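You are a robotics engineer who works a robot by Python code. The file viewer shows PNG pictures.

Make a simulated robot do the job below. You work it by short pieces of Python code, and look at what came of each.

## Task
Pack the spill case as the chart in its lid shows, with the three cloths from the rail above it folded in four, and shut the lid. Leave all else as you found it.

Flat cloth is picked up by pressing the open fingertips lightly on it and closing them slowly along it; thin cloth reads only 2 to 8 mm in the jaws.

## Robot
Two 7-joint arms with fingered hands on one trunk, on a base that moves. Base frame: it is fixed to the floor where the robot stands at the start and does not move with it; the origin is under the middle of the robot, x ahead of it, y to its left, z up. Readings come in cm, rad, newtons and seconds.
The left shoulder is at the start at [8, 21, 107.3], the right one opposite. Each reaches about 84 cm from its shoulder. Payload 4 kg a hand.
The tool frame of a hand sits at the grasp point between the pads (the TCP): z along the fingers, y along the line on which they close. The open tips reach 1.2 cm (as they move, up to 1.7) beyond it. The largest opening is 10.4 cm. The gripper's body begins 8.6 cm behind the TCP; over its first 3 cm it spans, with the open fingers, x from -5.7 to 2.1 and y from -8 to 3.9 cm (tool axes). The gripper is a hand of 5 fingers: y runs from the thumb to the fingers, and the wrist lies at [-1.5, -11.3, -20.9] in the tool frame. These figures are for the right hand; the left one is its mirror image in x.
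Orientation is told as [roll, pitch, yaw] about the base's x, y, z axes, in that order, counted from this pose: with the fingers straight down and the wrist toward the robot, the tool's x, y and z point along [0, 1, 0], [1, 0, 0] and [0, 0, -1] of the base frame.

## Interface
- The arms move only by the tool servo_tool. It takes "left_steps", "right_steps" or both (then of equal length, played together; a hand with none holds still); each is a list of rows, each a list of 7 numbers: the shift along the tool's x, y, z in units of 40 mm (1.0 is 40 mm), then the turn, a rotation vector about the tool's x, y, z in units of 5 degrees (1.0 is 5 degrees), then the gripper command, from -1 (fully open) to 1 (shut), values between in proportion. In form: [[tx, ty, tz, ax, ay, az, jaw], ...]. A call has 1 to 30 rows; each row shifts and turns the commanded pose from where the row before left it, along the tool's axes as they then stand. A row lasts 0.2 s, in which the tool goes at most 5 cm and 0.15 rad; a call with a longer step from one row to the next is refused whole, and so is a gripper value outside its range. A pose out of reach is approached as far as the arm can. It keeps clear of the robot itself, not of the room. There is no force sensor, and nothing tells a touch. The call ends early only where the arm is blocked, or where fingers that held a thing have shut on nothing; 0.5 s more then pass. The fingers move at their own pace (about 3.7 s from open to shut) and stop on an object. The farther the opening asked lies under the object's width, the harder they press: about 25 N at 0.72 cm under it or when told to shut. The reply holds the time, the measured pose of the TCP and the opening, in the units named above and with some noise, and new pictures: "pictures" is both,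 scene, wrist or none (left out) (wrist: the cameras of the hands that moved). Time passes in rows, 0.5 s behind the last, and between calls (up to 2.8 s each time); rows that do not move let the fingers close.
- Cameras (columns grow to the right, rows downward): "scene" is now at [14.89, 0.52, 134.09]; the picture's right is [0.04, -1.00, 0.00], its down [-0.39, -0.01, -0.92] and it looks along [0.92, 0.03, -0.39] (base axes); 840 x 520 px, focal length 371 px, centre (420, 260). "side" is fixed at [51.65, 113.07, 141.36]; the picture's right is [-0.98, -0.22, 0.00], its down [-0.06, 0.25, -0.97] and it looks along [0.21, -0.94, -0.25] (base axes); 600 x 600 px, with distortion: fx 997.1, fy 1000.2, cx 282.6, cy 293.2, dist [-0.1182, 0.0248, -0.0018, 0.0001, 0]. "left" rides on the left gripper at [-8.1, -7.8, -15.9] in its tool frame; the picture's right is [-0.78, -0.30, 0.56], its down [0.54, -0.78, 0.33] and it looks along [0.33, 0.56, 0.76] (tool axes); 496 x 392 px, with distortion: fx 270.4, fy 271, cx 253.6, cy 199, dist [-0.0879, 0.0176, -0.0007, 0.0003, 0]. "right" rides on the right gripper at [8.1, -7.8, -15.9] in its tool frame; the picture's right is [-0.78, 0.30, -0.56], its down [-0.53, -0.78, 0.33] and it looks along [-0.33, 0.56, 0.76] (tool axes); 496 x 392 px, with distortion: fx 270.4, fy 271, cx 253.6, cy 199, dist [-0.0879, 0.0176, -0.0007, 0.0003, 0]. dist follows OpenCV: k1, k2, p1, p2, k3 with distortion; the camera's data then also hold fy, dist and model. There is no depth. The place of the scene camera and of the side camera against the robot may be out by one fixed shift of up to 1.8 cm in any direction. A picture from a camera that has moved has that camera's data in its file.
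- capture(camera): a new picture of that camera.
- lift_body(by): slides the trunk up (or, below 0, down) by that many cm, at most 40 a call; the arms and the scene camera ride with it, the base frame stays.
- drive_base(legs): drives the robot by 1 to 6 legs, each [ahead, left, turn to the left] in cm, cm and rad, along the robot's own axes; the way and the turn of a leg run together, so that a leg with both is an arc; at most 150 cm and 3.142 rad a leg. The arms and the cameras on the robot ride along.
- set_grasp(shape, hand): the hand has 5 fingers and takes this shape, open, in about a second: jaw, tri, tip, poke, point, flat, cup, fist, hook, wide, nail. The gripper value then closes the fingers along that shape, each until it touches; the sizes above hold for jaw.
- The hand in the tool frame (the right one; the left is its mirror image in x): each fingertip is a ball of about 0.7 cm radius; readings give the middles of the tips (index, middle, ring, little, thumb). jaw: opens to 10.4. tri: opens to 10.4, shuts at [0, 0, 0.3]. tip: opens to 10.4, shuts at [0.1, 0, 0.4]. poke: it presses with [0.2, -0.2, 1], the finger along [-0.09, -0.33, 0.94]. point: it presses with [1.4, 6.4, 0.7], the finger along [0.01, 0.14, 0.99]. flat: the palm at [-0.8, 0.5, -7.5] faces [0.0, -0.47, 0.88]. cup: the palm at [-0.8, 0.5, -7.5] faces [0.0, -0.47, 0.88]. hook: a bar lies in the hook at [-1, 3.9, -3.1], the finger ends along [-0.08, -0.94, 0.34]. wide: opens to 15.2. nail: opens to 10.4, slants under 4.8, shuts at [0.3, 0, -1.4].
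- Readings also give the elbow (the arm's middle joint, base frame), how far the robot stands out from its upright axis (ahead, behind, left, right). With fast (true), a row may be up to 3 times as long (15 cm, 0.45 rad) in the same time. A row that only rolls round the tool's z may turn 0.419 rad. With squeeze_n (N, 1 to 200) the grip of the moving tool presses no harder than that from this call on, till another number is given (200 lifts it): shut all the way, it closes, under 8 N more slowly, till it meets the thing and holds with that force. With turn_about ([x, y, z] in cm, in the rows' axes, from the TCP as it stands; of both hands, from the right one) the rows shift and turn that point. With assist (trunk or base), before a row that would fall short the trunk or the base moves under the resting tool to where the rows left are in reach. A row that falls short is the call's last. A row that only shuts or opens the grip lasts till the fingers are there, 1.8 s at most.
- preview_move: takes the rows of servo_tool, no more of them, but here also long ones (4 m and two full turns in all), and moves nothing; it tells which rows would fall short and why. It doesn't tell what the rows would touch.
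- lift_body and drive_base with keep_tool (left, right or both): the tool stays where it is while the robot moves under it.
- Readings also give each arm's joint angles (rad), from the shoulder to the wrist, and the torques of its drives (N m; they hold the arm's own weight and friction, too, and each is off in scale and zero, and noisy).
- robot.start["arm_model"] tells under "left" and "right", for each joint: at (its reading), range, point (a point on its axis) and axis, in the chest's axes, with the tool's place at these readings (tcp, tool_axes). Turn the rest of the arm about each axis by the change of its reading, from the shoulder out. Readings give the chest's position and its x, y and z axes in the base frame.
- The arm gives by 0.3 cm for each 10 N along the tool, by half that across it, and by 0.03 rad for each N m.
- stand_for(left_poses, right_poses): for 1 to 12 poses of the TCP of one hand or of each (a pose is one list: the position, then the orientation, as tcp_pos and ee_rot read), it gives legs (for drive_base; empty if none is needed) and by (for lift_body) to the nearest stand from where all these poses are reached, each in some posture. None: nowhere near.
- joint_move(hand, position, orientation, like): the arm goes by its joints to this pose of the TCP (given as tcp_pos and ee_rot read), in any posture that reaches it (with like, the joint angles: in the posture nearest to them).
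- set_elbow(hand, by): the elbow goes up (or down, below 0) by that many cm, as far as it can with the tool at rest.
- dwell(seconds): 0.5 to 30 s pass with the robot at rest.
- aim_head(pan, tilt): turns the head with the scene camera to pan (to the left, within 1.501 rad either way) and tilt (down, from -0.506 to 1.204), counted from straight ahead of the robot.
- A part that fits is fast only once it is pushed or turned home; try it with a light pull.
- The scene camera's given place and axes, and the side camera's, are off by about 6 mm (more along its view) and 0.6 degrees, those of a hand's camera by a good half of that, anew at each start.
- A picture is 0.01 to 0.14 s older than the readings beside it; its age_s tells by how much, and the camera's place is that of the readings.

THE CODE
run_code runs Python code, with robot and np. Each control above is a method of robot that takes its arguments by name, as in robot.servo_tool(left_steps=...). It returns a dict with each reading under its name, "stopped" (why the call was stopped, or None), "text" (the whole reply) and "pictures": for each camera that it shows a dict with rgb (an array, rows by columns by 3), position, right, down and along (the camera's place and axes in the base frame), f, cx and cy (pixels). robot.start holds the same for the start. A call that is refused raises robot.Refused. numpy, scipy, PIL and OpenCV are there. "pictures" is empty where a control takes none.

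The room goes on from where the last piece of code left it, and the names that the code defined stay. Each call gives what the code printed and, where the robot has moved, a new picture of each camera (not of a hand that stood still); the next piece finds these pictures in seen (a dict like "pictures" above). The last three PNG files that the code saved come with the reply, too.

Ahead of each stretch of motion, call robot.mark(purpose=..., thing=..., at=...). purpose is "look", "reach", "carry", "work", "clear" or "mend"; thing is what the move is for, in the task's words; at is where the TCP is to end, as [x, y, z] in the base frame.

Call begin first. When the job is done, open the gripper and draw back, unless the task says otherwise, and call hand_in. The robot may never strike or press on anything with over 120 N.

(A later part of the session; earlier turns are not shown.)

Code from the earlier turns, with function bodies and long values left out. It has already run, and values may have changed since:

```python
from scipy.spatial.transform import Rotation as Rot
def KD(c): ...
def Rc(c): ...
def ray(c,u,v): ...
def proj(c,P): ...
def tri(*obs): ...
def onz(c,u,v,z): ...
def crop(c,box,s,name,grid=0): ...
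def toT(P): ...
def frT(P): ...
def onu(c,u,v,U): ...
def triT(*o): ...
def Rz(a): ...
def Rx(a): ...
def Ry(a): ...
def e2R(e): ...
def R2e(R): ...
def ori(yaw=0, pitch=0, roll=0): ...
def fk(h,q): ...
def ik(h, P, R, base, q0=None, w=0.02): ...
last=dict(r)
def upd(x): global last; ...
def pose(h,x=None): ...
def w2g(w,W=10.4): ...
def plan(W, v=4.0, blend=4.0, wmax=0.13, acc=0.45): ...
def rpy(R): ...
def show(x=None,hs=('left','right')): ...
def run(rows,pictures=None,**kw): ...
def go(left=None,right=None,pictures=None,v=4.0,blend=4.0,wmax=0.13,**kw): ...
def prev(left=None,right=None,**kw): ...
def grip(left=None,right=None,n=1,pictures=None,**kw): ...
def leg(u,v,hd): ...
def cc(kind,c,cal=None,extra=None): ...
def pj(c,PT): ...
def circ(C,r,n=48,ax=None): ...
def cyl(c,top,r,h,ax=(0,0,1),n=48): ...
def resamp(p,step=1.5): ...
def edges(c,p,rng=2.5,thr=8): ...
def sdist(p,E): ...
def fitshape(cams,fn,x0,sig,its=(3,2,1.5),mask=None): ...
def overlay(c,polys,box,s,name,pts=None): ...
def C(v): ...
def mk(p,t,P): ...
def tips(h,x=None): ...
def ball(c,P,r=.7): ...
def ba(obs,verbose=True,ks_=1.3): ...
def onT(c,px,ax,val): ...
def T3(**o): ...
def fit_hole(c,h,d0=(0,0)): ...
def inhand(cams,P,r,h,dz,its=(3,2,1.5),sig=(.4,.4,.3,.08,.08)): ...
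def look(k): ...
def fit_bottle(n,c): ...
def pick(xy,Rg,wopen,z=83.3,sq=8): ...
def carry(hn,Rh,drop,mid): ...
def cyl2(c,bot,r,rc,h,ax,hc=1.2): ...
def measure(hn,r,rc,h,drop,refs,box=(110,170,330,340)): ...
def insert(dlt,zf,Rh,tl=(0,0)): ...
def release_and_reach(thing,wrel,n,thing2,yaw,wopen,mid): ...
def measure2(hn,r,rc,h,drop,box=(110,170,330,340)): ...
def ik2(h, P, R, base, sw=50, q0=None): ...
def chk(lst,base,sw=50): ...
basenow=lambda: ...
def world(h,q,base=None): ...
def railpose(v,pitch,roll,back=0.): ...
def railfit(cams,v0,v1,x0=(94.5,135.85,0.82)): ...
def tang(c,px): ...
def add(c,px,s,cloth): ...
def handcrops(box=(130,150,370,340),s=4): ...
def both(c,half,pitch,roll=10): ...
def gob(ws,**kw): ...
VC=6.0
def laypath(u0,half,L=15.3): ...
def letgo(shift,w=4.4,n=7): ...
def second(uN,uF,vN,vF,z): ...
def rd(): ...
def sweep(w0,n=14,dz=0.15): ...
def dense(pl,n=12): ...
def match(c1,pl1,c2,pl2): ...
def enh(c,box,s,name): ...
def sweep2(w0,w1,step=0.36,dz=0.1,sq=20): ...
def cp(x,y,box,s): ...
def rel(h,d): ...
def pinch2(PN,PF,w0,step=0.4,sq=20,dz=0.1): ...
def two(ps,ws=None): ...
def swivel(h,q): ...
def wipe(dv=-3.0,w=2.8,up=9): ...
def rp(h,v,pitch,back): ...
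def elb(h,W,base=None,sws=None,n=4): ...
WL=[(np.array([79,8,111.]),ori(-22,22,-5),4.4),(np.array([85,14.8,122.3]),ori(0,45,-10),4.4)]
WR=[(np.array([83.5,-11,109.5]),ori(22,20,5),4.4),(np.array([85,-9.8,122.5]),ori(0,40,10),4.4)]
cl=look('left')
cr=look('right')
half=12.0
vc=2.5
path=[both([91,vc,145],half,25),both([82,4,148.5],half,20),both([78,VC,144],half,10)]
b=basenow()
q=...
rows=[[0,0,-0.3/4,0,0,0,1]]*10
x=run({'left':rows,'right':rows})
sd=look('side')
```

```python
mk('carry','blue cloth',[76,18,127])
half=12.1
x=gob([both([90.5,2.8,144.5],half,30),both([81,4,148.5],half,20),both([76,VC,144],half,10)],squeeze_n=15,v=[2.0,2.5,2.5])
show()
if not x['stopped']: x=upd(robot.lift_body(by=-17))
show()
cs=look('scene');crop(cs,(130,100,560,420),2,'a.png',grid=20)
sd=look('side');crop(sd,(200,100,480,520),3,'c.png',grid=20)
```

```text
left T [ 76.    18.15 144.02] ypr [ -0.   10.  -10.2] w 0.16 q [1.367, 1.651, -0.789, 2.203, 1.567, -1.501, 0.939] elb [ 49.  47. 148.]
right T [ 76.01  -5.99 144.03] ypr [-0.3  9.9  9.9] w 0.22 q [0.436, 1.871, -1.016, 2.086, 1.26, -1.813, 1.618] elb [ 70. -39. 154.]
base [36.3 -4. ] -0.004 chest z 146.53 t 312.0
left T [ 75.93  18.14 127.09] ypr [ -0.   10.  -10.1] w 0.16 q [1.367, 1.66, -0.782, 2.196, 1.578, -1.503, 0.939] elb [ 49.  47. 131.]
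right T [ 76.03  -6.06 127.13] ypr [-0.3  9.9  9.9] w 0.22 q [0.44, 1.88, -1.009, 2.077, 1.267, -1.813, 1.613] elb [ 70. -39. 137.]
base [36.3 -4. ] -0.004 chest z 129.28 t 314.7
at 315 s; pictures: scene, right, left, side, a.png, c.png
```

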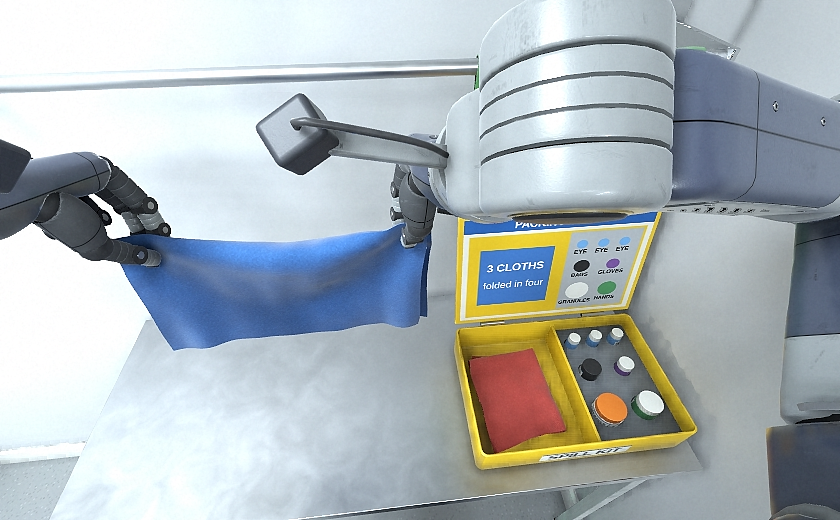

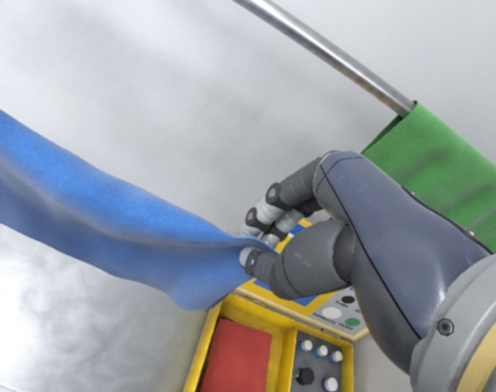

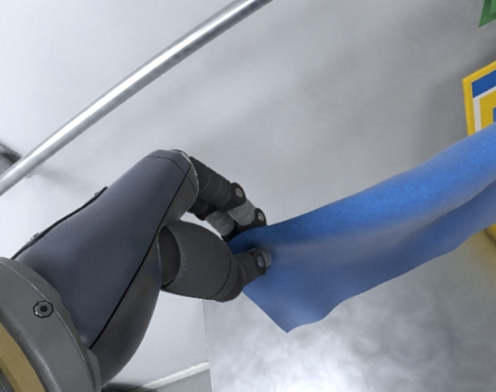

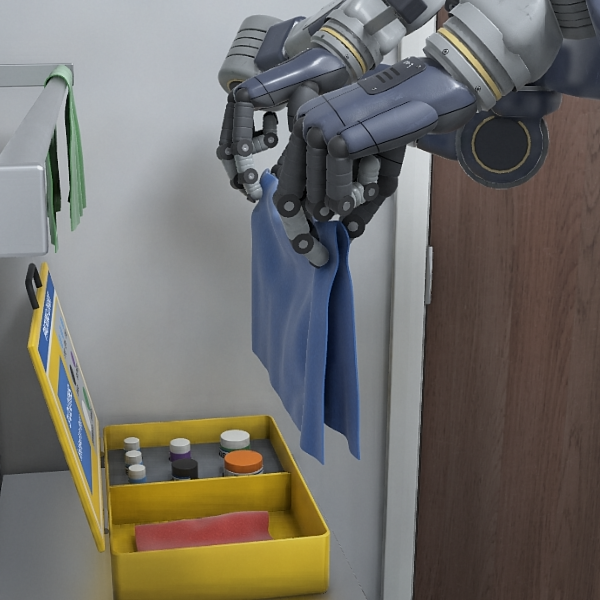

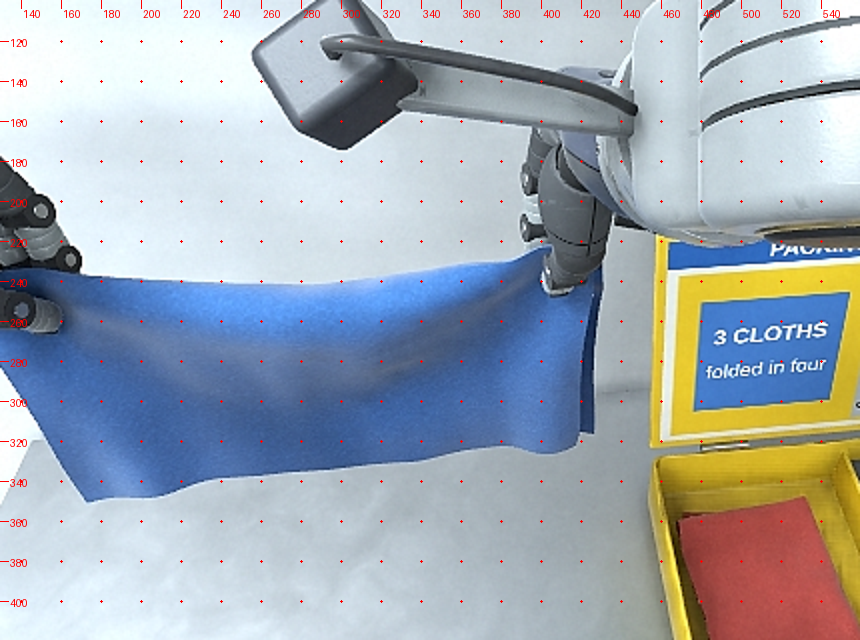

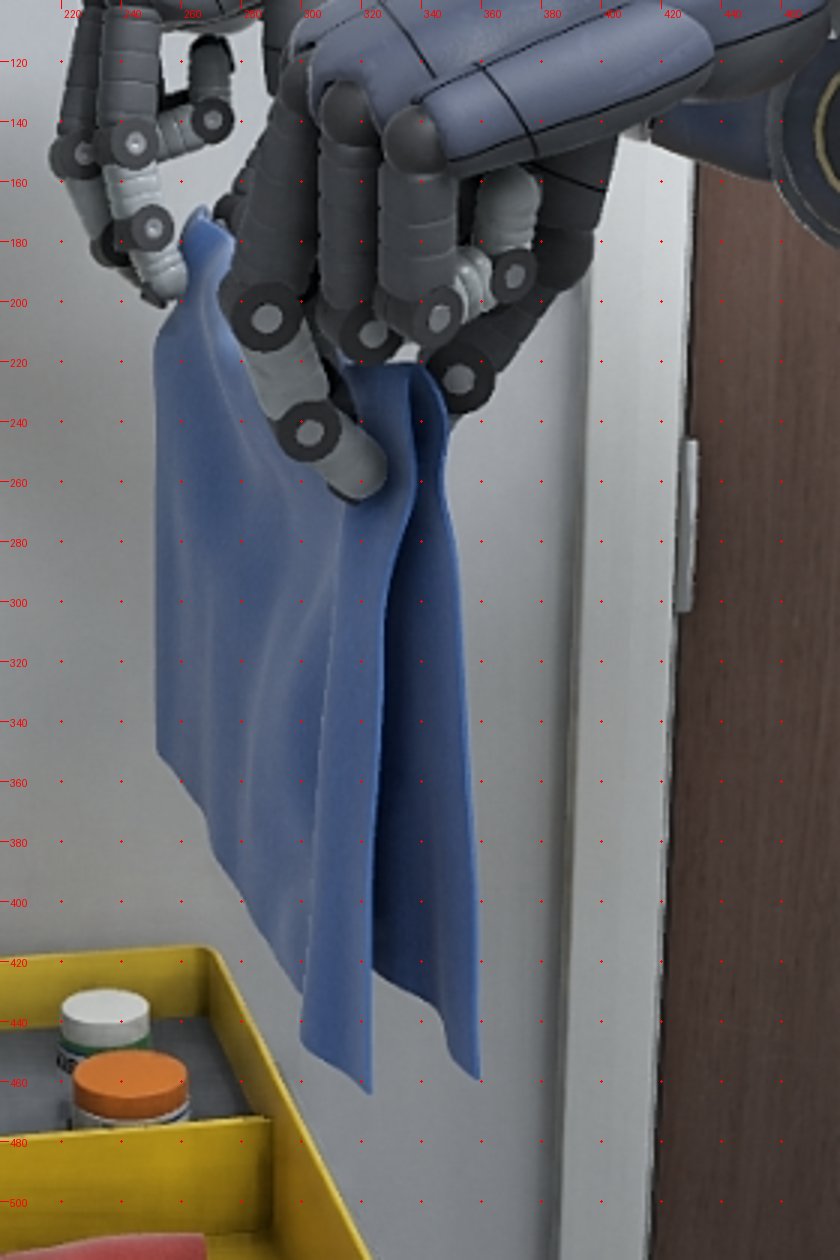

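```python
mk('work','blue cloth',[87.3,18,79.9])
W=laypath(69.0,12.1)
elb('right',[w[1] for w in W],n=1)
x=gob(W,v=[3.5,2.5,1.6,1.6,1.6,1.6,1.3],blend=3)
show()
cs=look('scene');crop(cs,(240,300,460,490),5,'c.png',grid=10)
handcrops()
```

```text
right sw 90 elbow v ['-37.8', '-37.5', '-39.2', '-39.4', '-38.1', '-36.4', '-34.4']
right sw 90 elbow v ['-37.8', '-37.6', '-39.2', '-39.4', '-38.1', '-36.4', '-34.4']
left T [87.18 18.08 79.88] ypr [  0.1 -15.1  -8.2] w 0.16 q [0.948, 0.927, -1.785, 1.274, 0.864, -0.831, 0.635] elb [ 57.  38. 112.]
right T [87.28 -5.92 79.81] ypr [  0.4 -14.9   8.2] w 0.22 q [0.246, 1.175, -2.059, 1.155, 0.929, -0.731, 1.412] elb [ 71. -34. 119.]
base [36.3 -4. ] -0.004 chest z 129.56 t 321.0
at 321 s; pictures: scene, right, left, side, c.png, a.png, b.png
```

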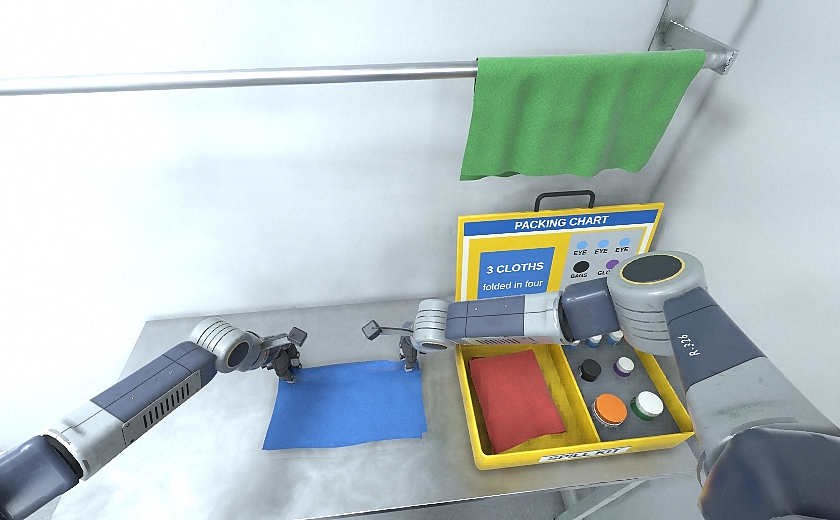

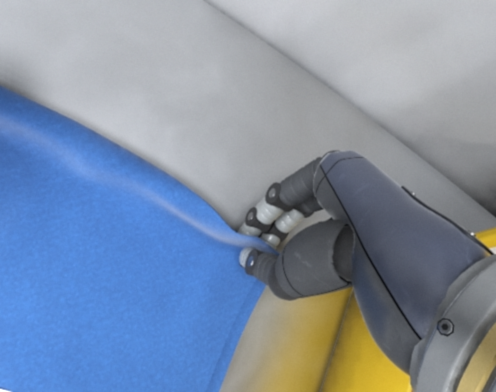

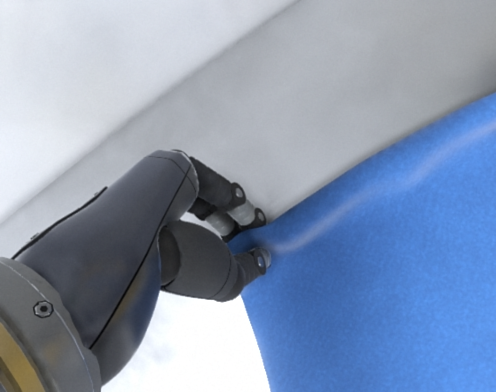

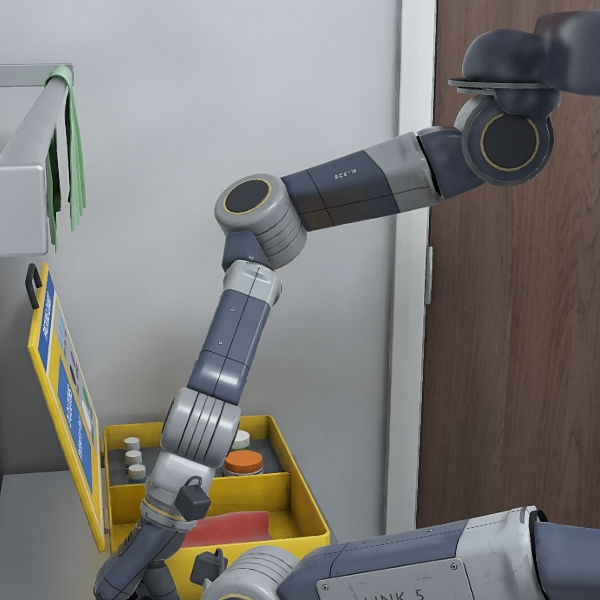

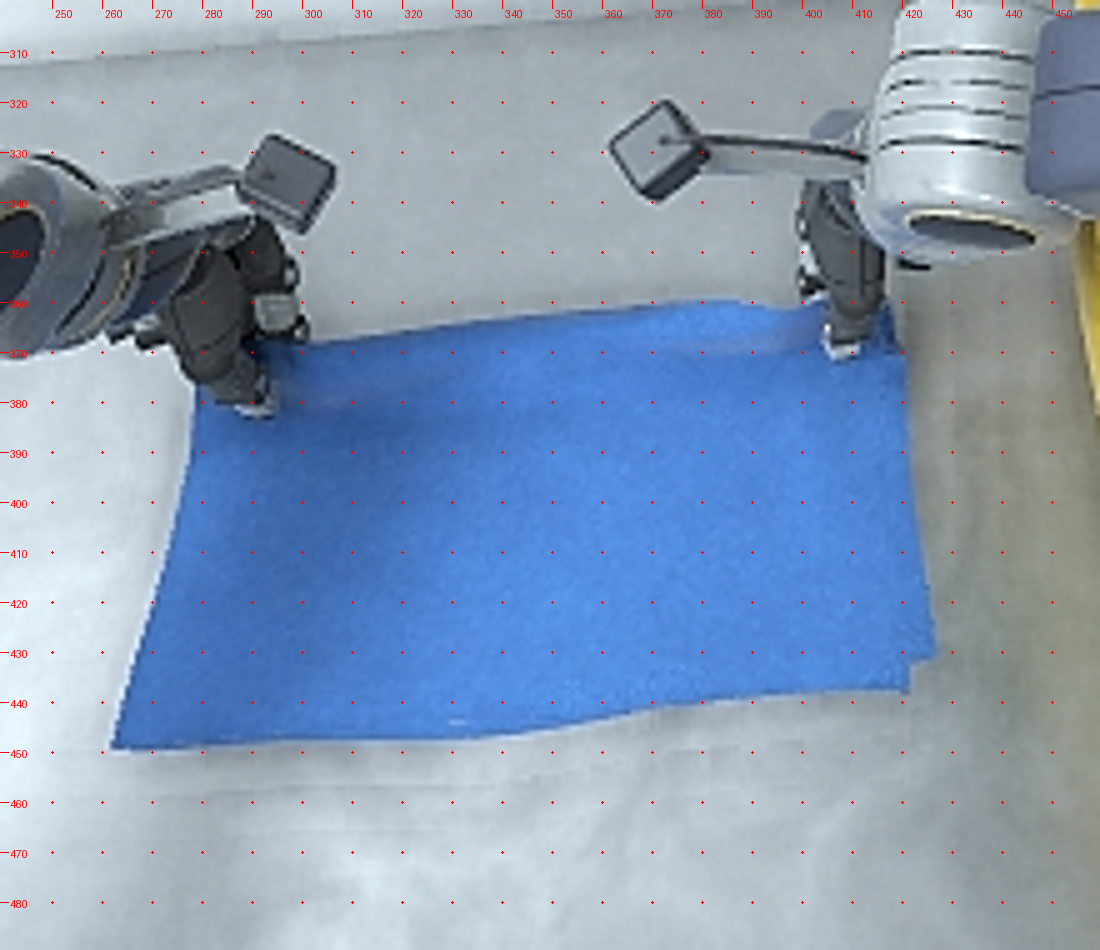

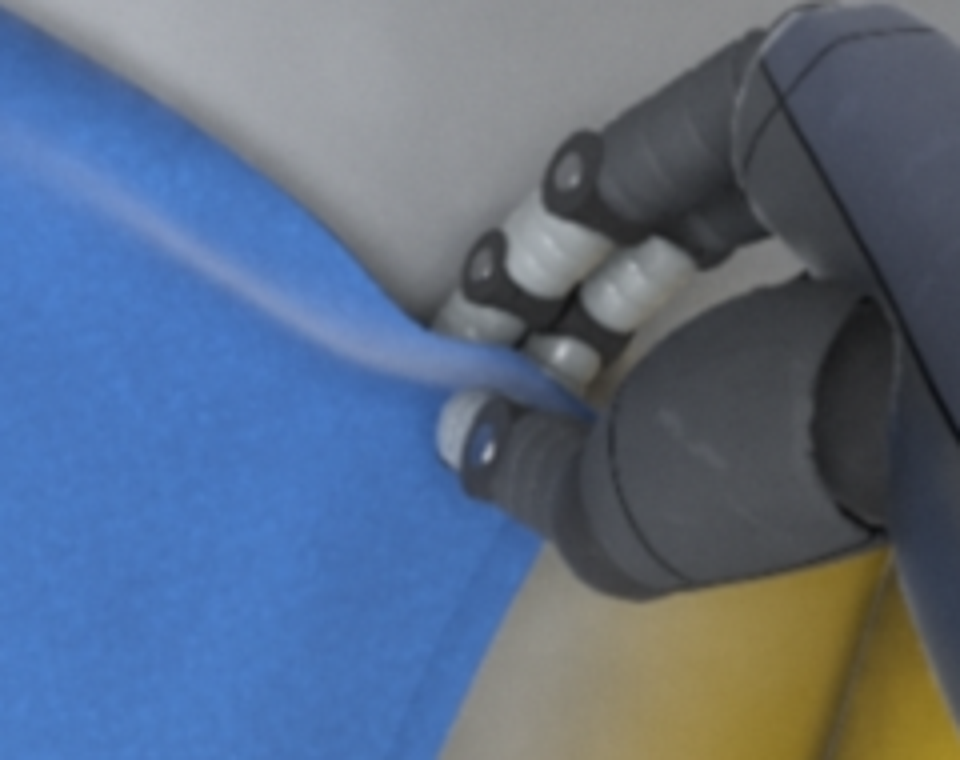

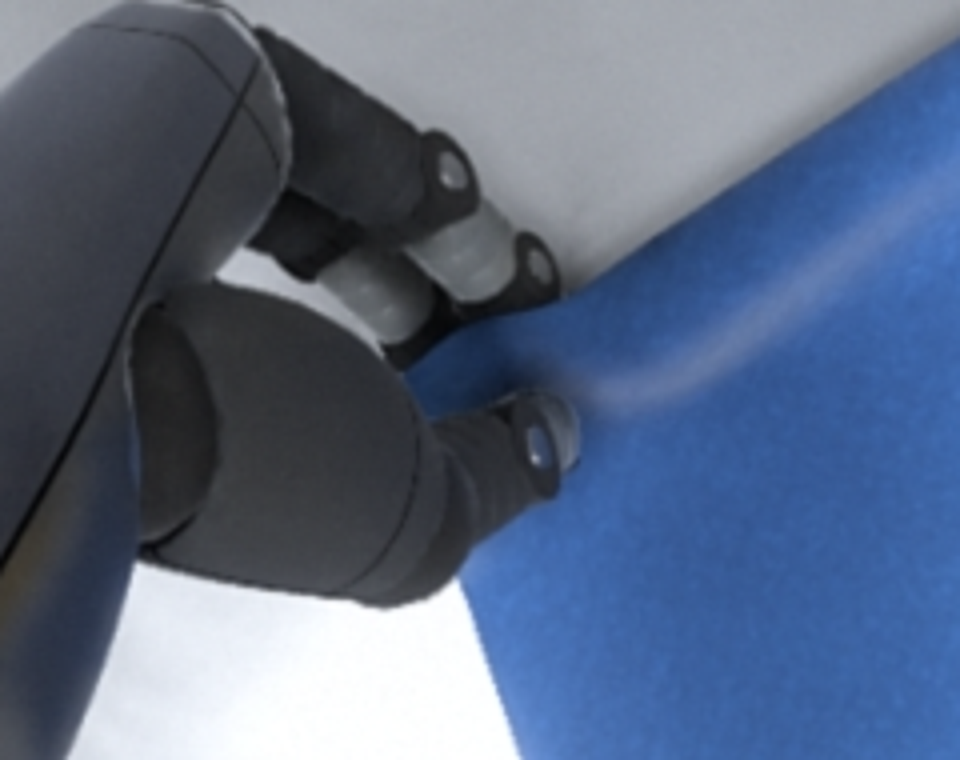

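```python
for p in [(261.8,449),(270,420),(277.5,392),(421.3,438),(426.7,431),(423.5,402),(420.5,372),(345,446),(345,363)]:
    print(p,onT(cs,p,2,78.4).round(1))
mk('clear','blue cloth',[89,18,80.8])
x=letgo([1.8,0,0.9])
PL,RL=pose('left');PR,RR=pose('right')
WL=[(PL+[0,0,4],RL,4.8),(np.array([82,16,87.]),ori(-45),6.0),(np.array([77,6.3,84.]),ori(-88),6.6),(np.array([76.8,6.1,81.3]),ori(-90),6.6)]
WR=[(PR+[0,0,4],RR,4.8),(np.array([89,-2,86.]),ori(45),6.0),(np.array([88,5.9,84.]),ori(86),6.6),(np.array([87.9,6.1,81.3]),ori(88),6.6)]
x=prev(left=WL,right=WR,blend=3,v=3)
if 'every row is in reach' in x['text']:
    mk('reach','blue cloth',[76.8,6.1,81.3])
    x=go(left=WL,right=WR,blend=3,v=3)
show()
cl=look('left');crop(cl,(130,100,430,392),3,'b.png')
cs=look('scene');crop(cs,(250,340,440,470),6,'c.png',grid=10)
cr=look('right');crop(cr,(0,150,340,392),3,'a.png')
```

```text
(261.8, 449) [74.2 22.4 78.4]
(270, 420) [79.4 21.8 78.4]
(277.5, 392) [85.  21.3 78.4]
(421.3, 438) [73.  -7.  78.4]
(426.7, 431) [74.1 -8.2 78.4]
(423.5, 402) [79.7 -8.2 78.4]
(420.5, 372) [86.2 -8.3 78.4]
(345, 446) [73.1  7.2 78.4]
(345, 363) [90.1  7.7 78.4]
16 rows: every row is in reach
left fingertips at the last pose, as now bent (base frame): [[68.4, 33.3, 80.9], [69.9, 34.0, 80.9], [70.0, 37.9, 86.8], [70.9, 38.5, 87.5], [66.8, 39.1, 81.0]]
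right fingertips at the last pose, as now bent (base frame): [[76.3, 43.0, 80.9], [78.0, 43.7, 80.9], [80.8, 40.9, 86.8], [81.9, 41.1, 87.5], [79.3, 37.8, 81.0]]
left T [76.86  6.26 81.32] ypr [-90.1  -0.    0. ] w 6.53 q [0.892, 0.988, -1.963, 1.405, 1.663, -0.791, -1.201] elb [ 59.  38. 114.]
right T [87.98  6.14 81.36] ypr [87.8  0.2  0.1] w 6.56 q [-0.049, 1.061, -1.655, 0.642, 1.981, -0.738, -1.185] elb [ 70. -26. 115.]
base [36.3 -4. ] -0.004 chest z 129.42 t 327.2
at 327 s; pictures: scene, right, left, side, b.png, c.png, a.png
```

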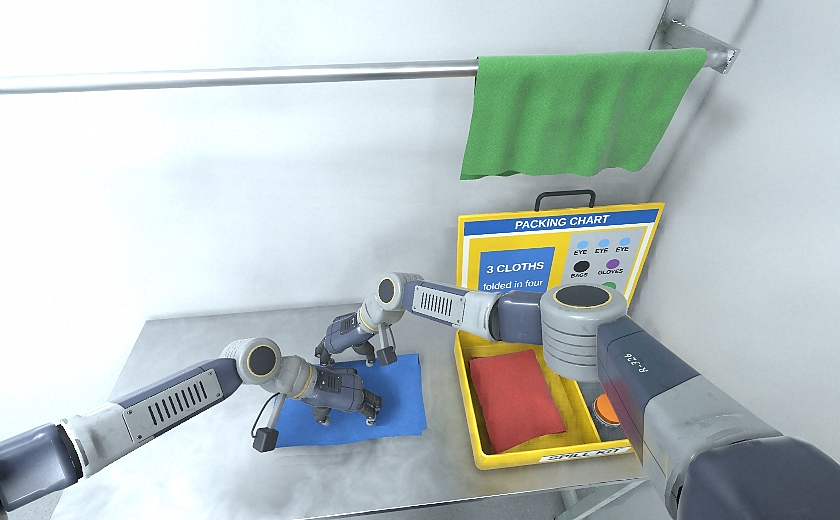

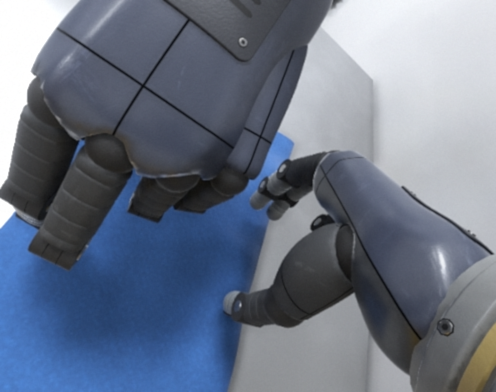

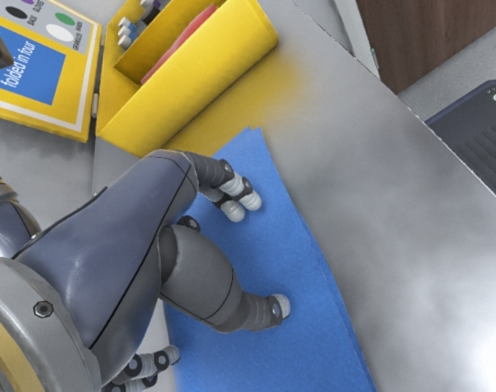

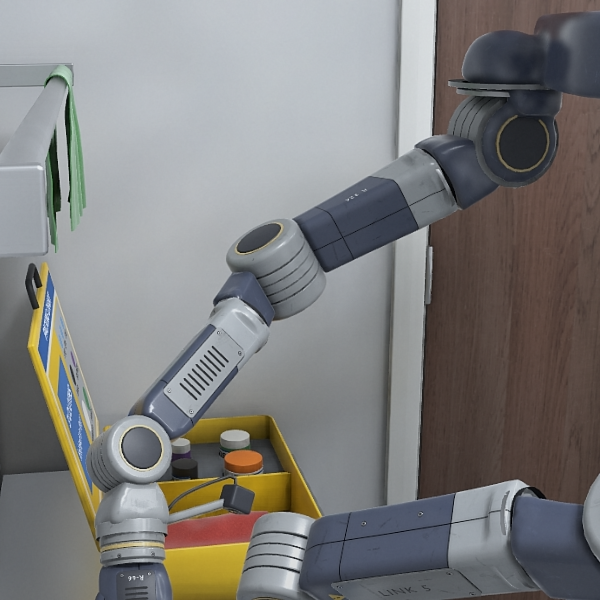

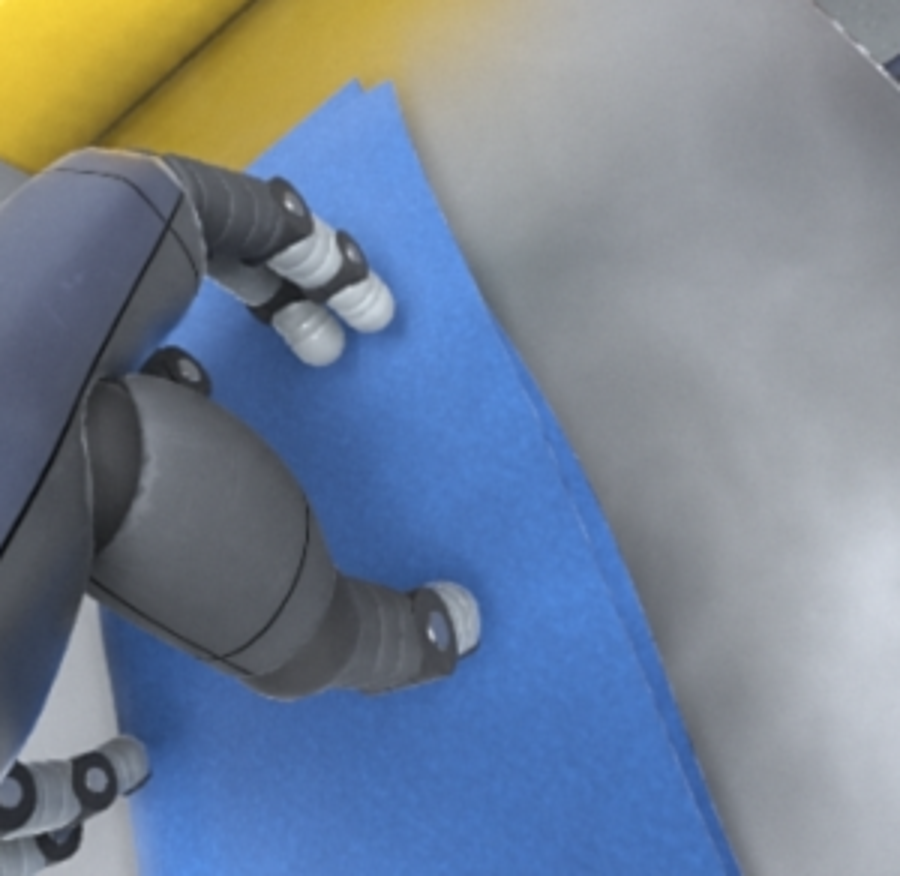

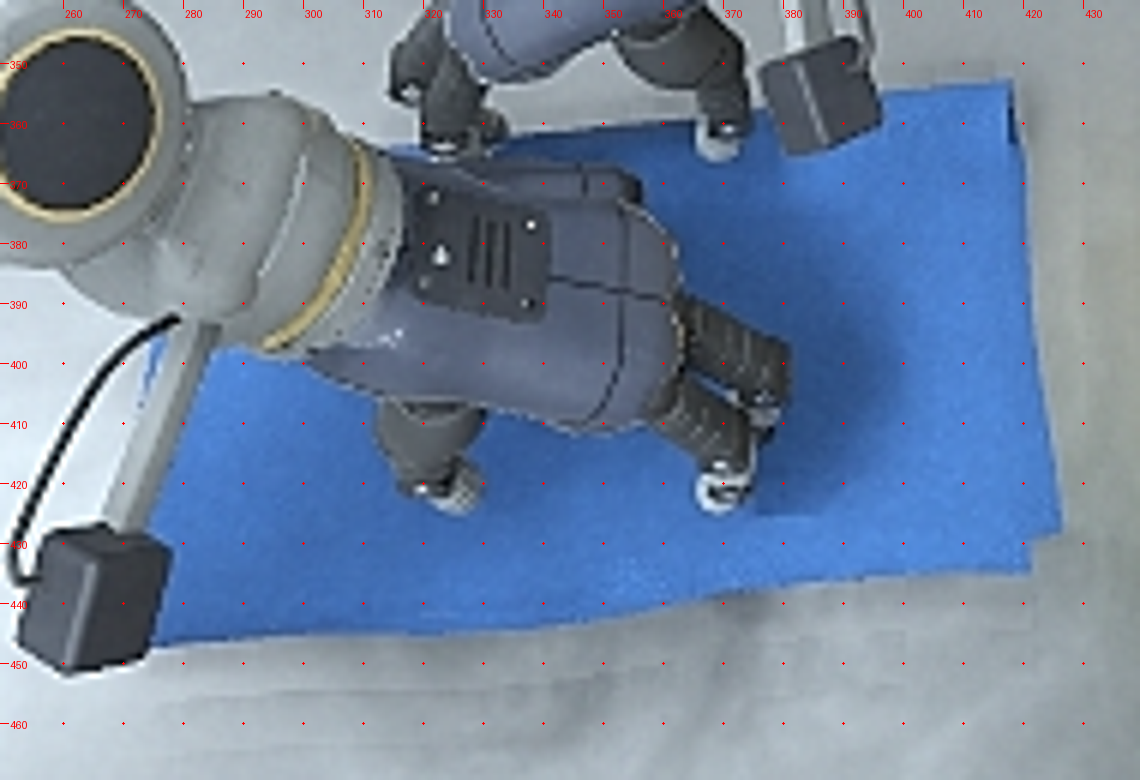

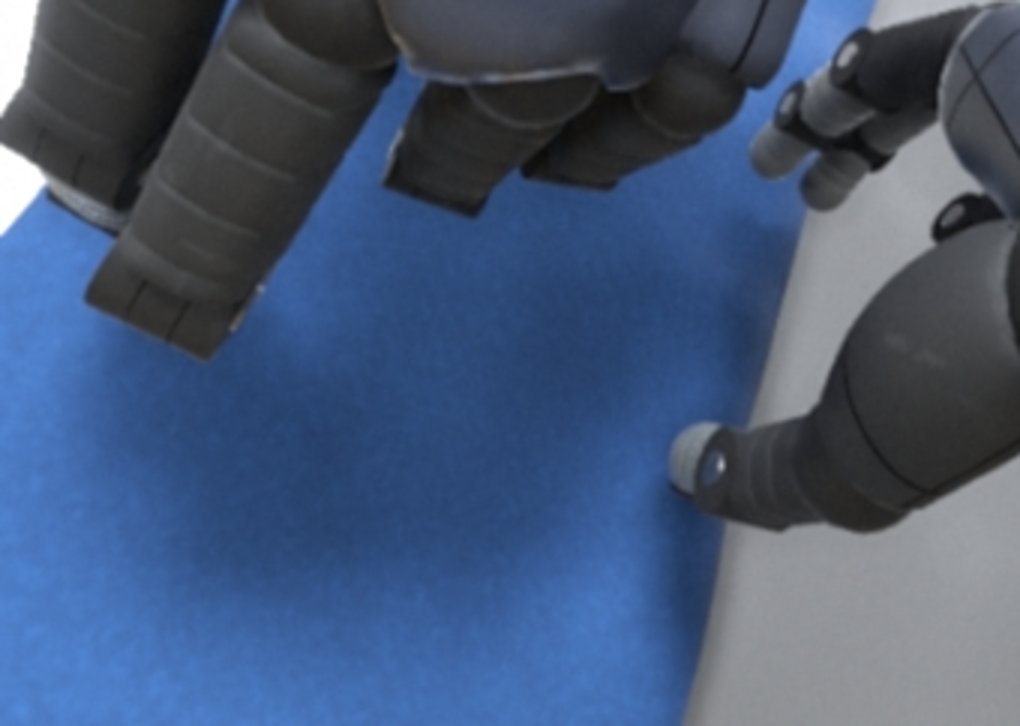

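```python
for p in [(418.3,352.7),(350,360.5),(421.3,434.8),(426.3,428.3),(345,443.5),(274,405)]:
    print(p,onT(cs,p,2,78.4).round(1))
for p in [(228,390),(245,310),(262,245),(293,139)]:
    print('r',p,onT(cr,p,2,78.4).round(1))
mk('work','blue cloth',[76.7,7.0,79.2])
x=pinch2([76.7,7.0,79.12],[87.9,6.55,79.12],6.6)
show();print(x['left_fingertips'],x['right_fingertips'])
cl=look('left');crop(cl,(130,100,430,392),3,'b.png')
cs=look('scene');crop(cs,(260,340,440,470),6,'c.png',grid=10)
cr=look('right');crop(cr,(0,150,340,392),3,'a.png')
```

```text
(418.3, 352.7) [90.8 -8.3 78.4]
(350, 360.5) [90.5  6.7 78.4]
(421.3, 434.8) [73.5 -7.1 78.4]
(426.3, 428.3) [74.6 -8.2 78.4]
(345, 443.5) [73.5  7.2 78.4]
(274, 405) [82.2 21.5 78.4]
r (228, 390) [90.7 -2.7 78.4]
r (245, 310) [90.3  2.7 78.4]
r (262, 245) [90.3  8.4 78.4]
r (293, 139) [90.6 22.4 78.4]
left T [76.7   6.85 79.26] ypr [-90.    0.3   0. ] w 1.06 q [0.902, 0.935, -1.962, 1.335, 1.676, -0.791, -1.283] elb [ 58.  37. 112.]
right T [87.84  6.58 79.26] ypr [87.7  0.4  0.2] w 0.93 q [-0.122, 1.028, -1.641, 0.518, 2.063, -0.731, -1.286] elb [ 70. -24. 114.]
base [36.3 -4. ] -0.004 chest z 129.48 t 334.9
[[-0.79, 1.12, 0.24], [1.01, 1.03, 0.21], [2.56, -0.39, -6.53], [3.67, -0.46, -7.0], [-0.03, -0.53, -0.02]] [[0.96, 1.16, 0.27], [-0.84, 0.93, 0.26], [-2.48, -0.4, -6.52], [-3.64, -0.54, -6.94], [0.22, -0.53, 0.05]]
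at 335 s; pictures: scene, right, left, side, b.png, c.png, a.png
```

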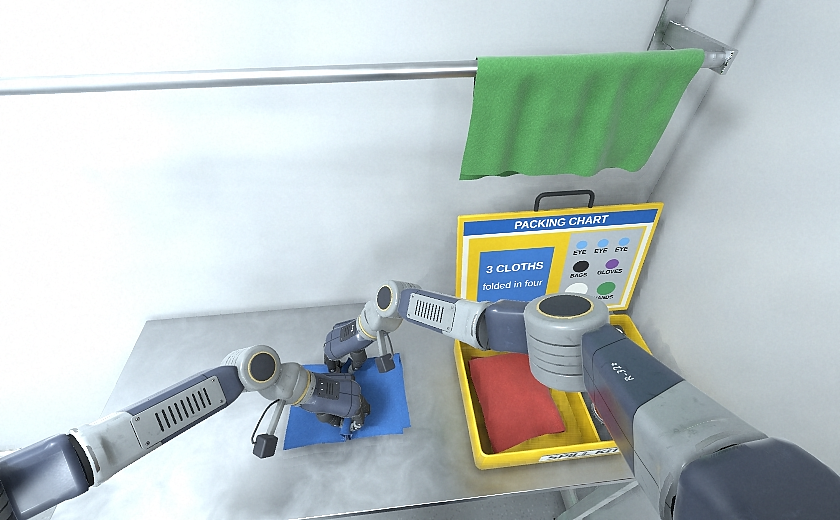

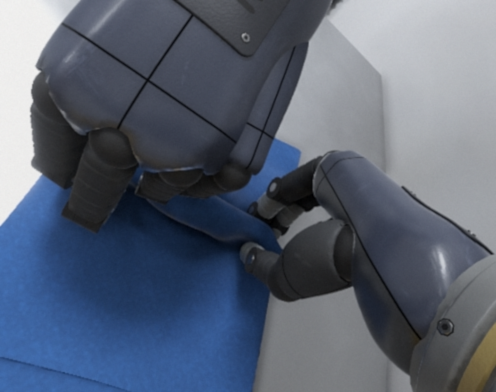

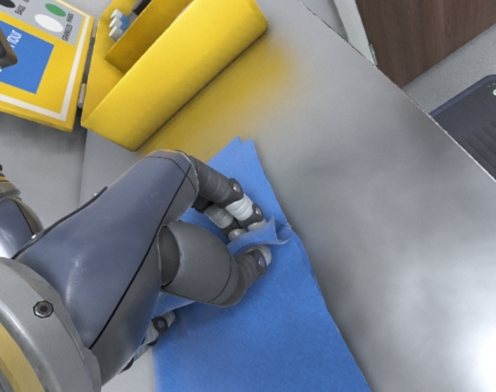

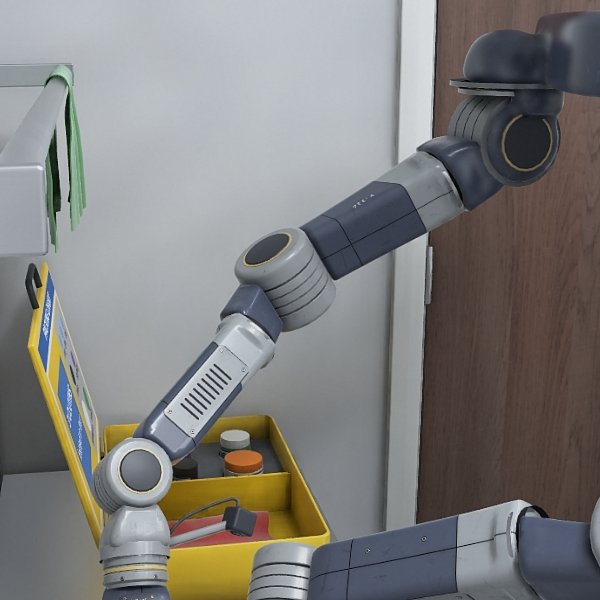

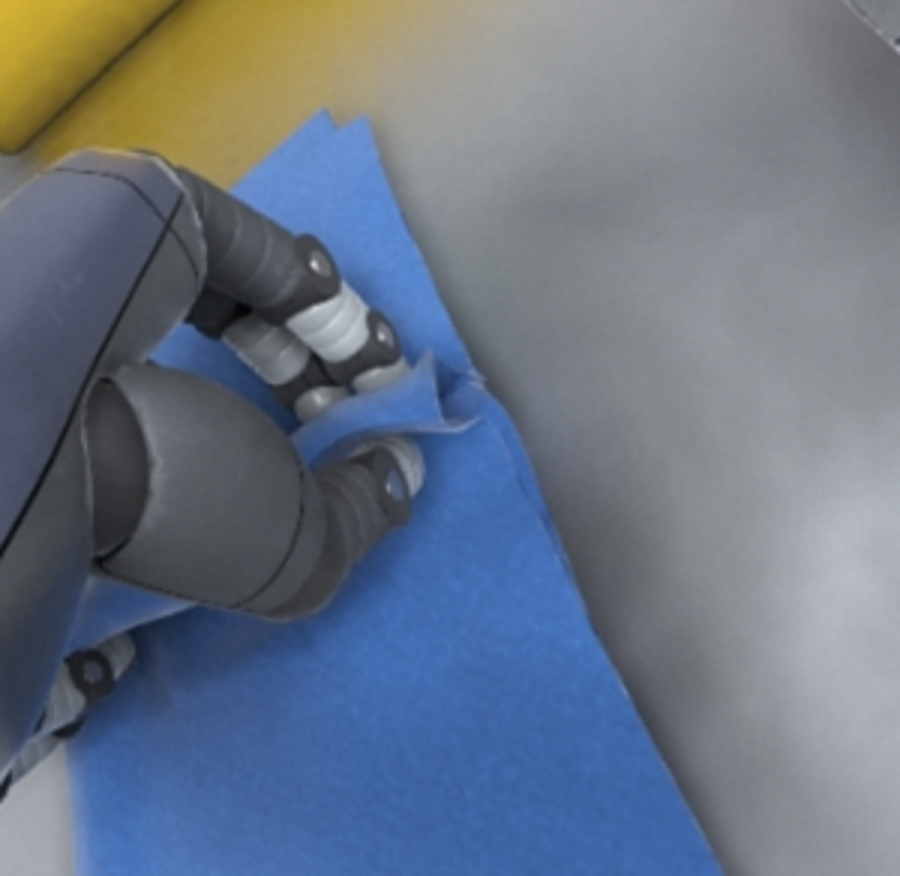

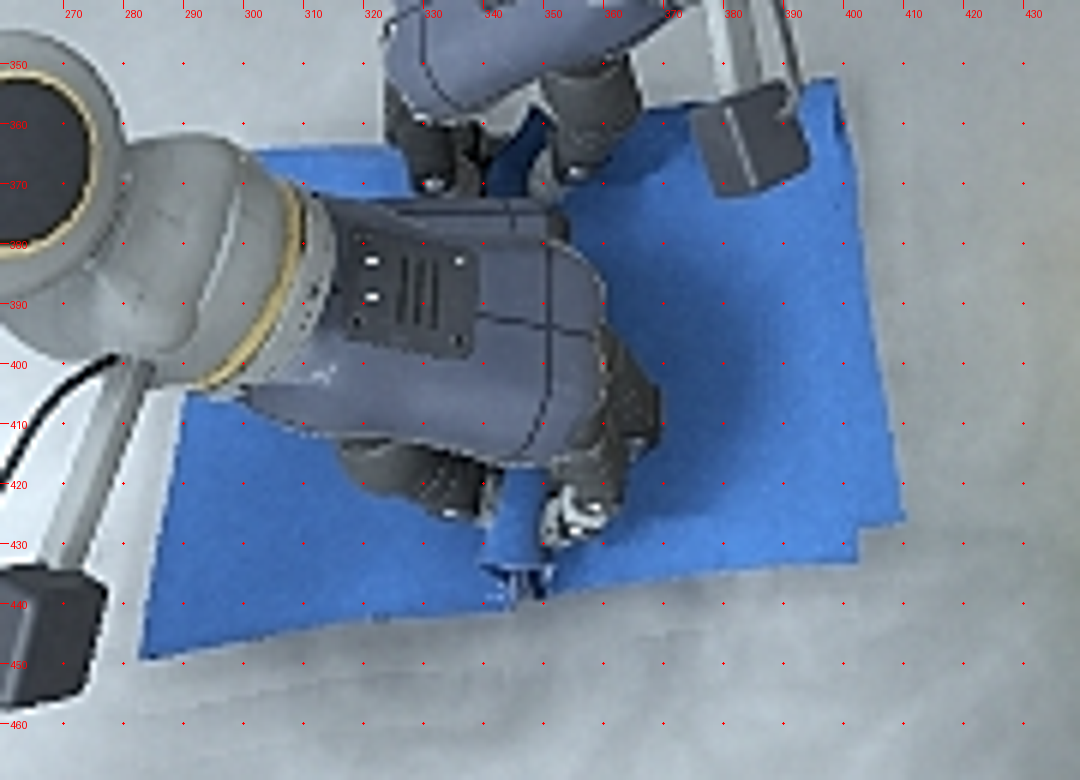

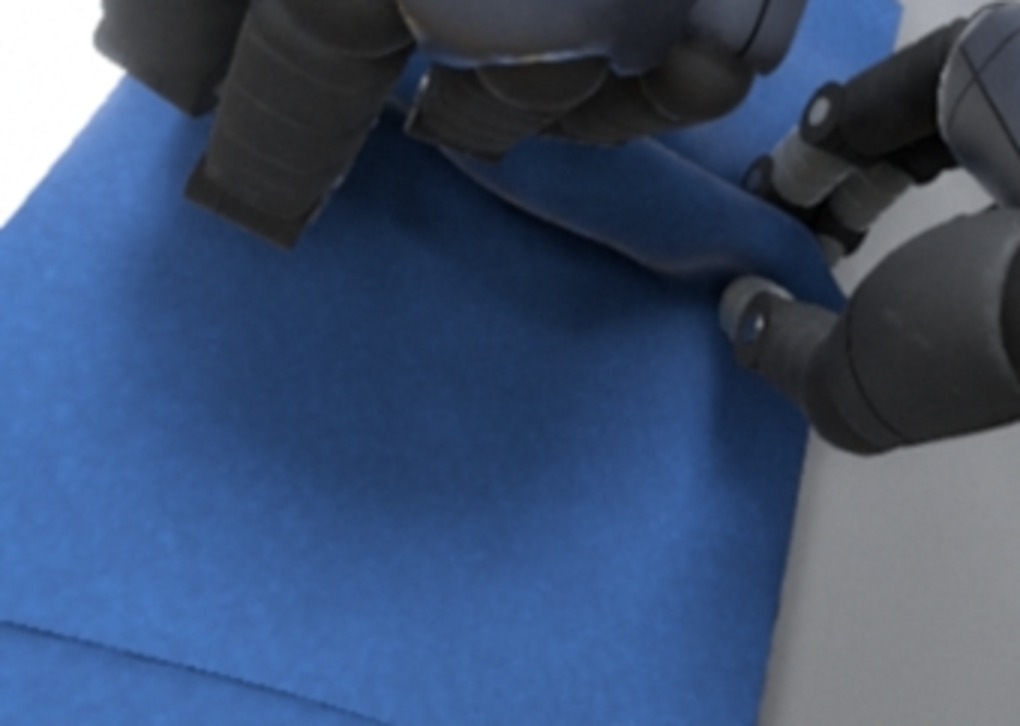

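```python
mk('work','blue cloth',[75,0,92])
PL,RL=pose('left');PR,RR=pose('right');D=PR-PL
x=go(**two([PL+[-0.6,0,7]]),v=1.2)
show()
cl=look('left');crop(cl,(130,100,430,392),3,'b.png')
cs=look('scene');crop(cs,(260,340,440,470),6,'c.png',grid=10)
cr=look('right');crop(cr,(0,150,340,392),3,'a.png')
```

```text
left T [76.11  6.89 85.87] ypr [-90.1  -0.    0. ] w 0.83 q [0.948, 1.084, -1.957, 1.555, 1.662, -0.824, -1.1] elb [ 59.  40. 116.]
right T [87.24  6.55 85.91] ypr [87.8  0.2  0.1] w 0.9 q [0.028, 1.159, -1.73, 0.836, 1.937, -0.73, -1.005] elb [ 72. -28. 118.]
base [36.3 -4. ] -0.004 chest z 129.55 t 336.8
at 337 s; pictures: scene, right, left, side, b.png, c.png, a.png
```

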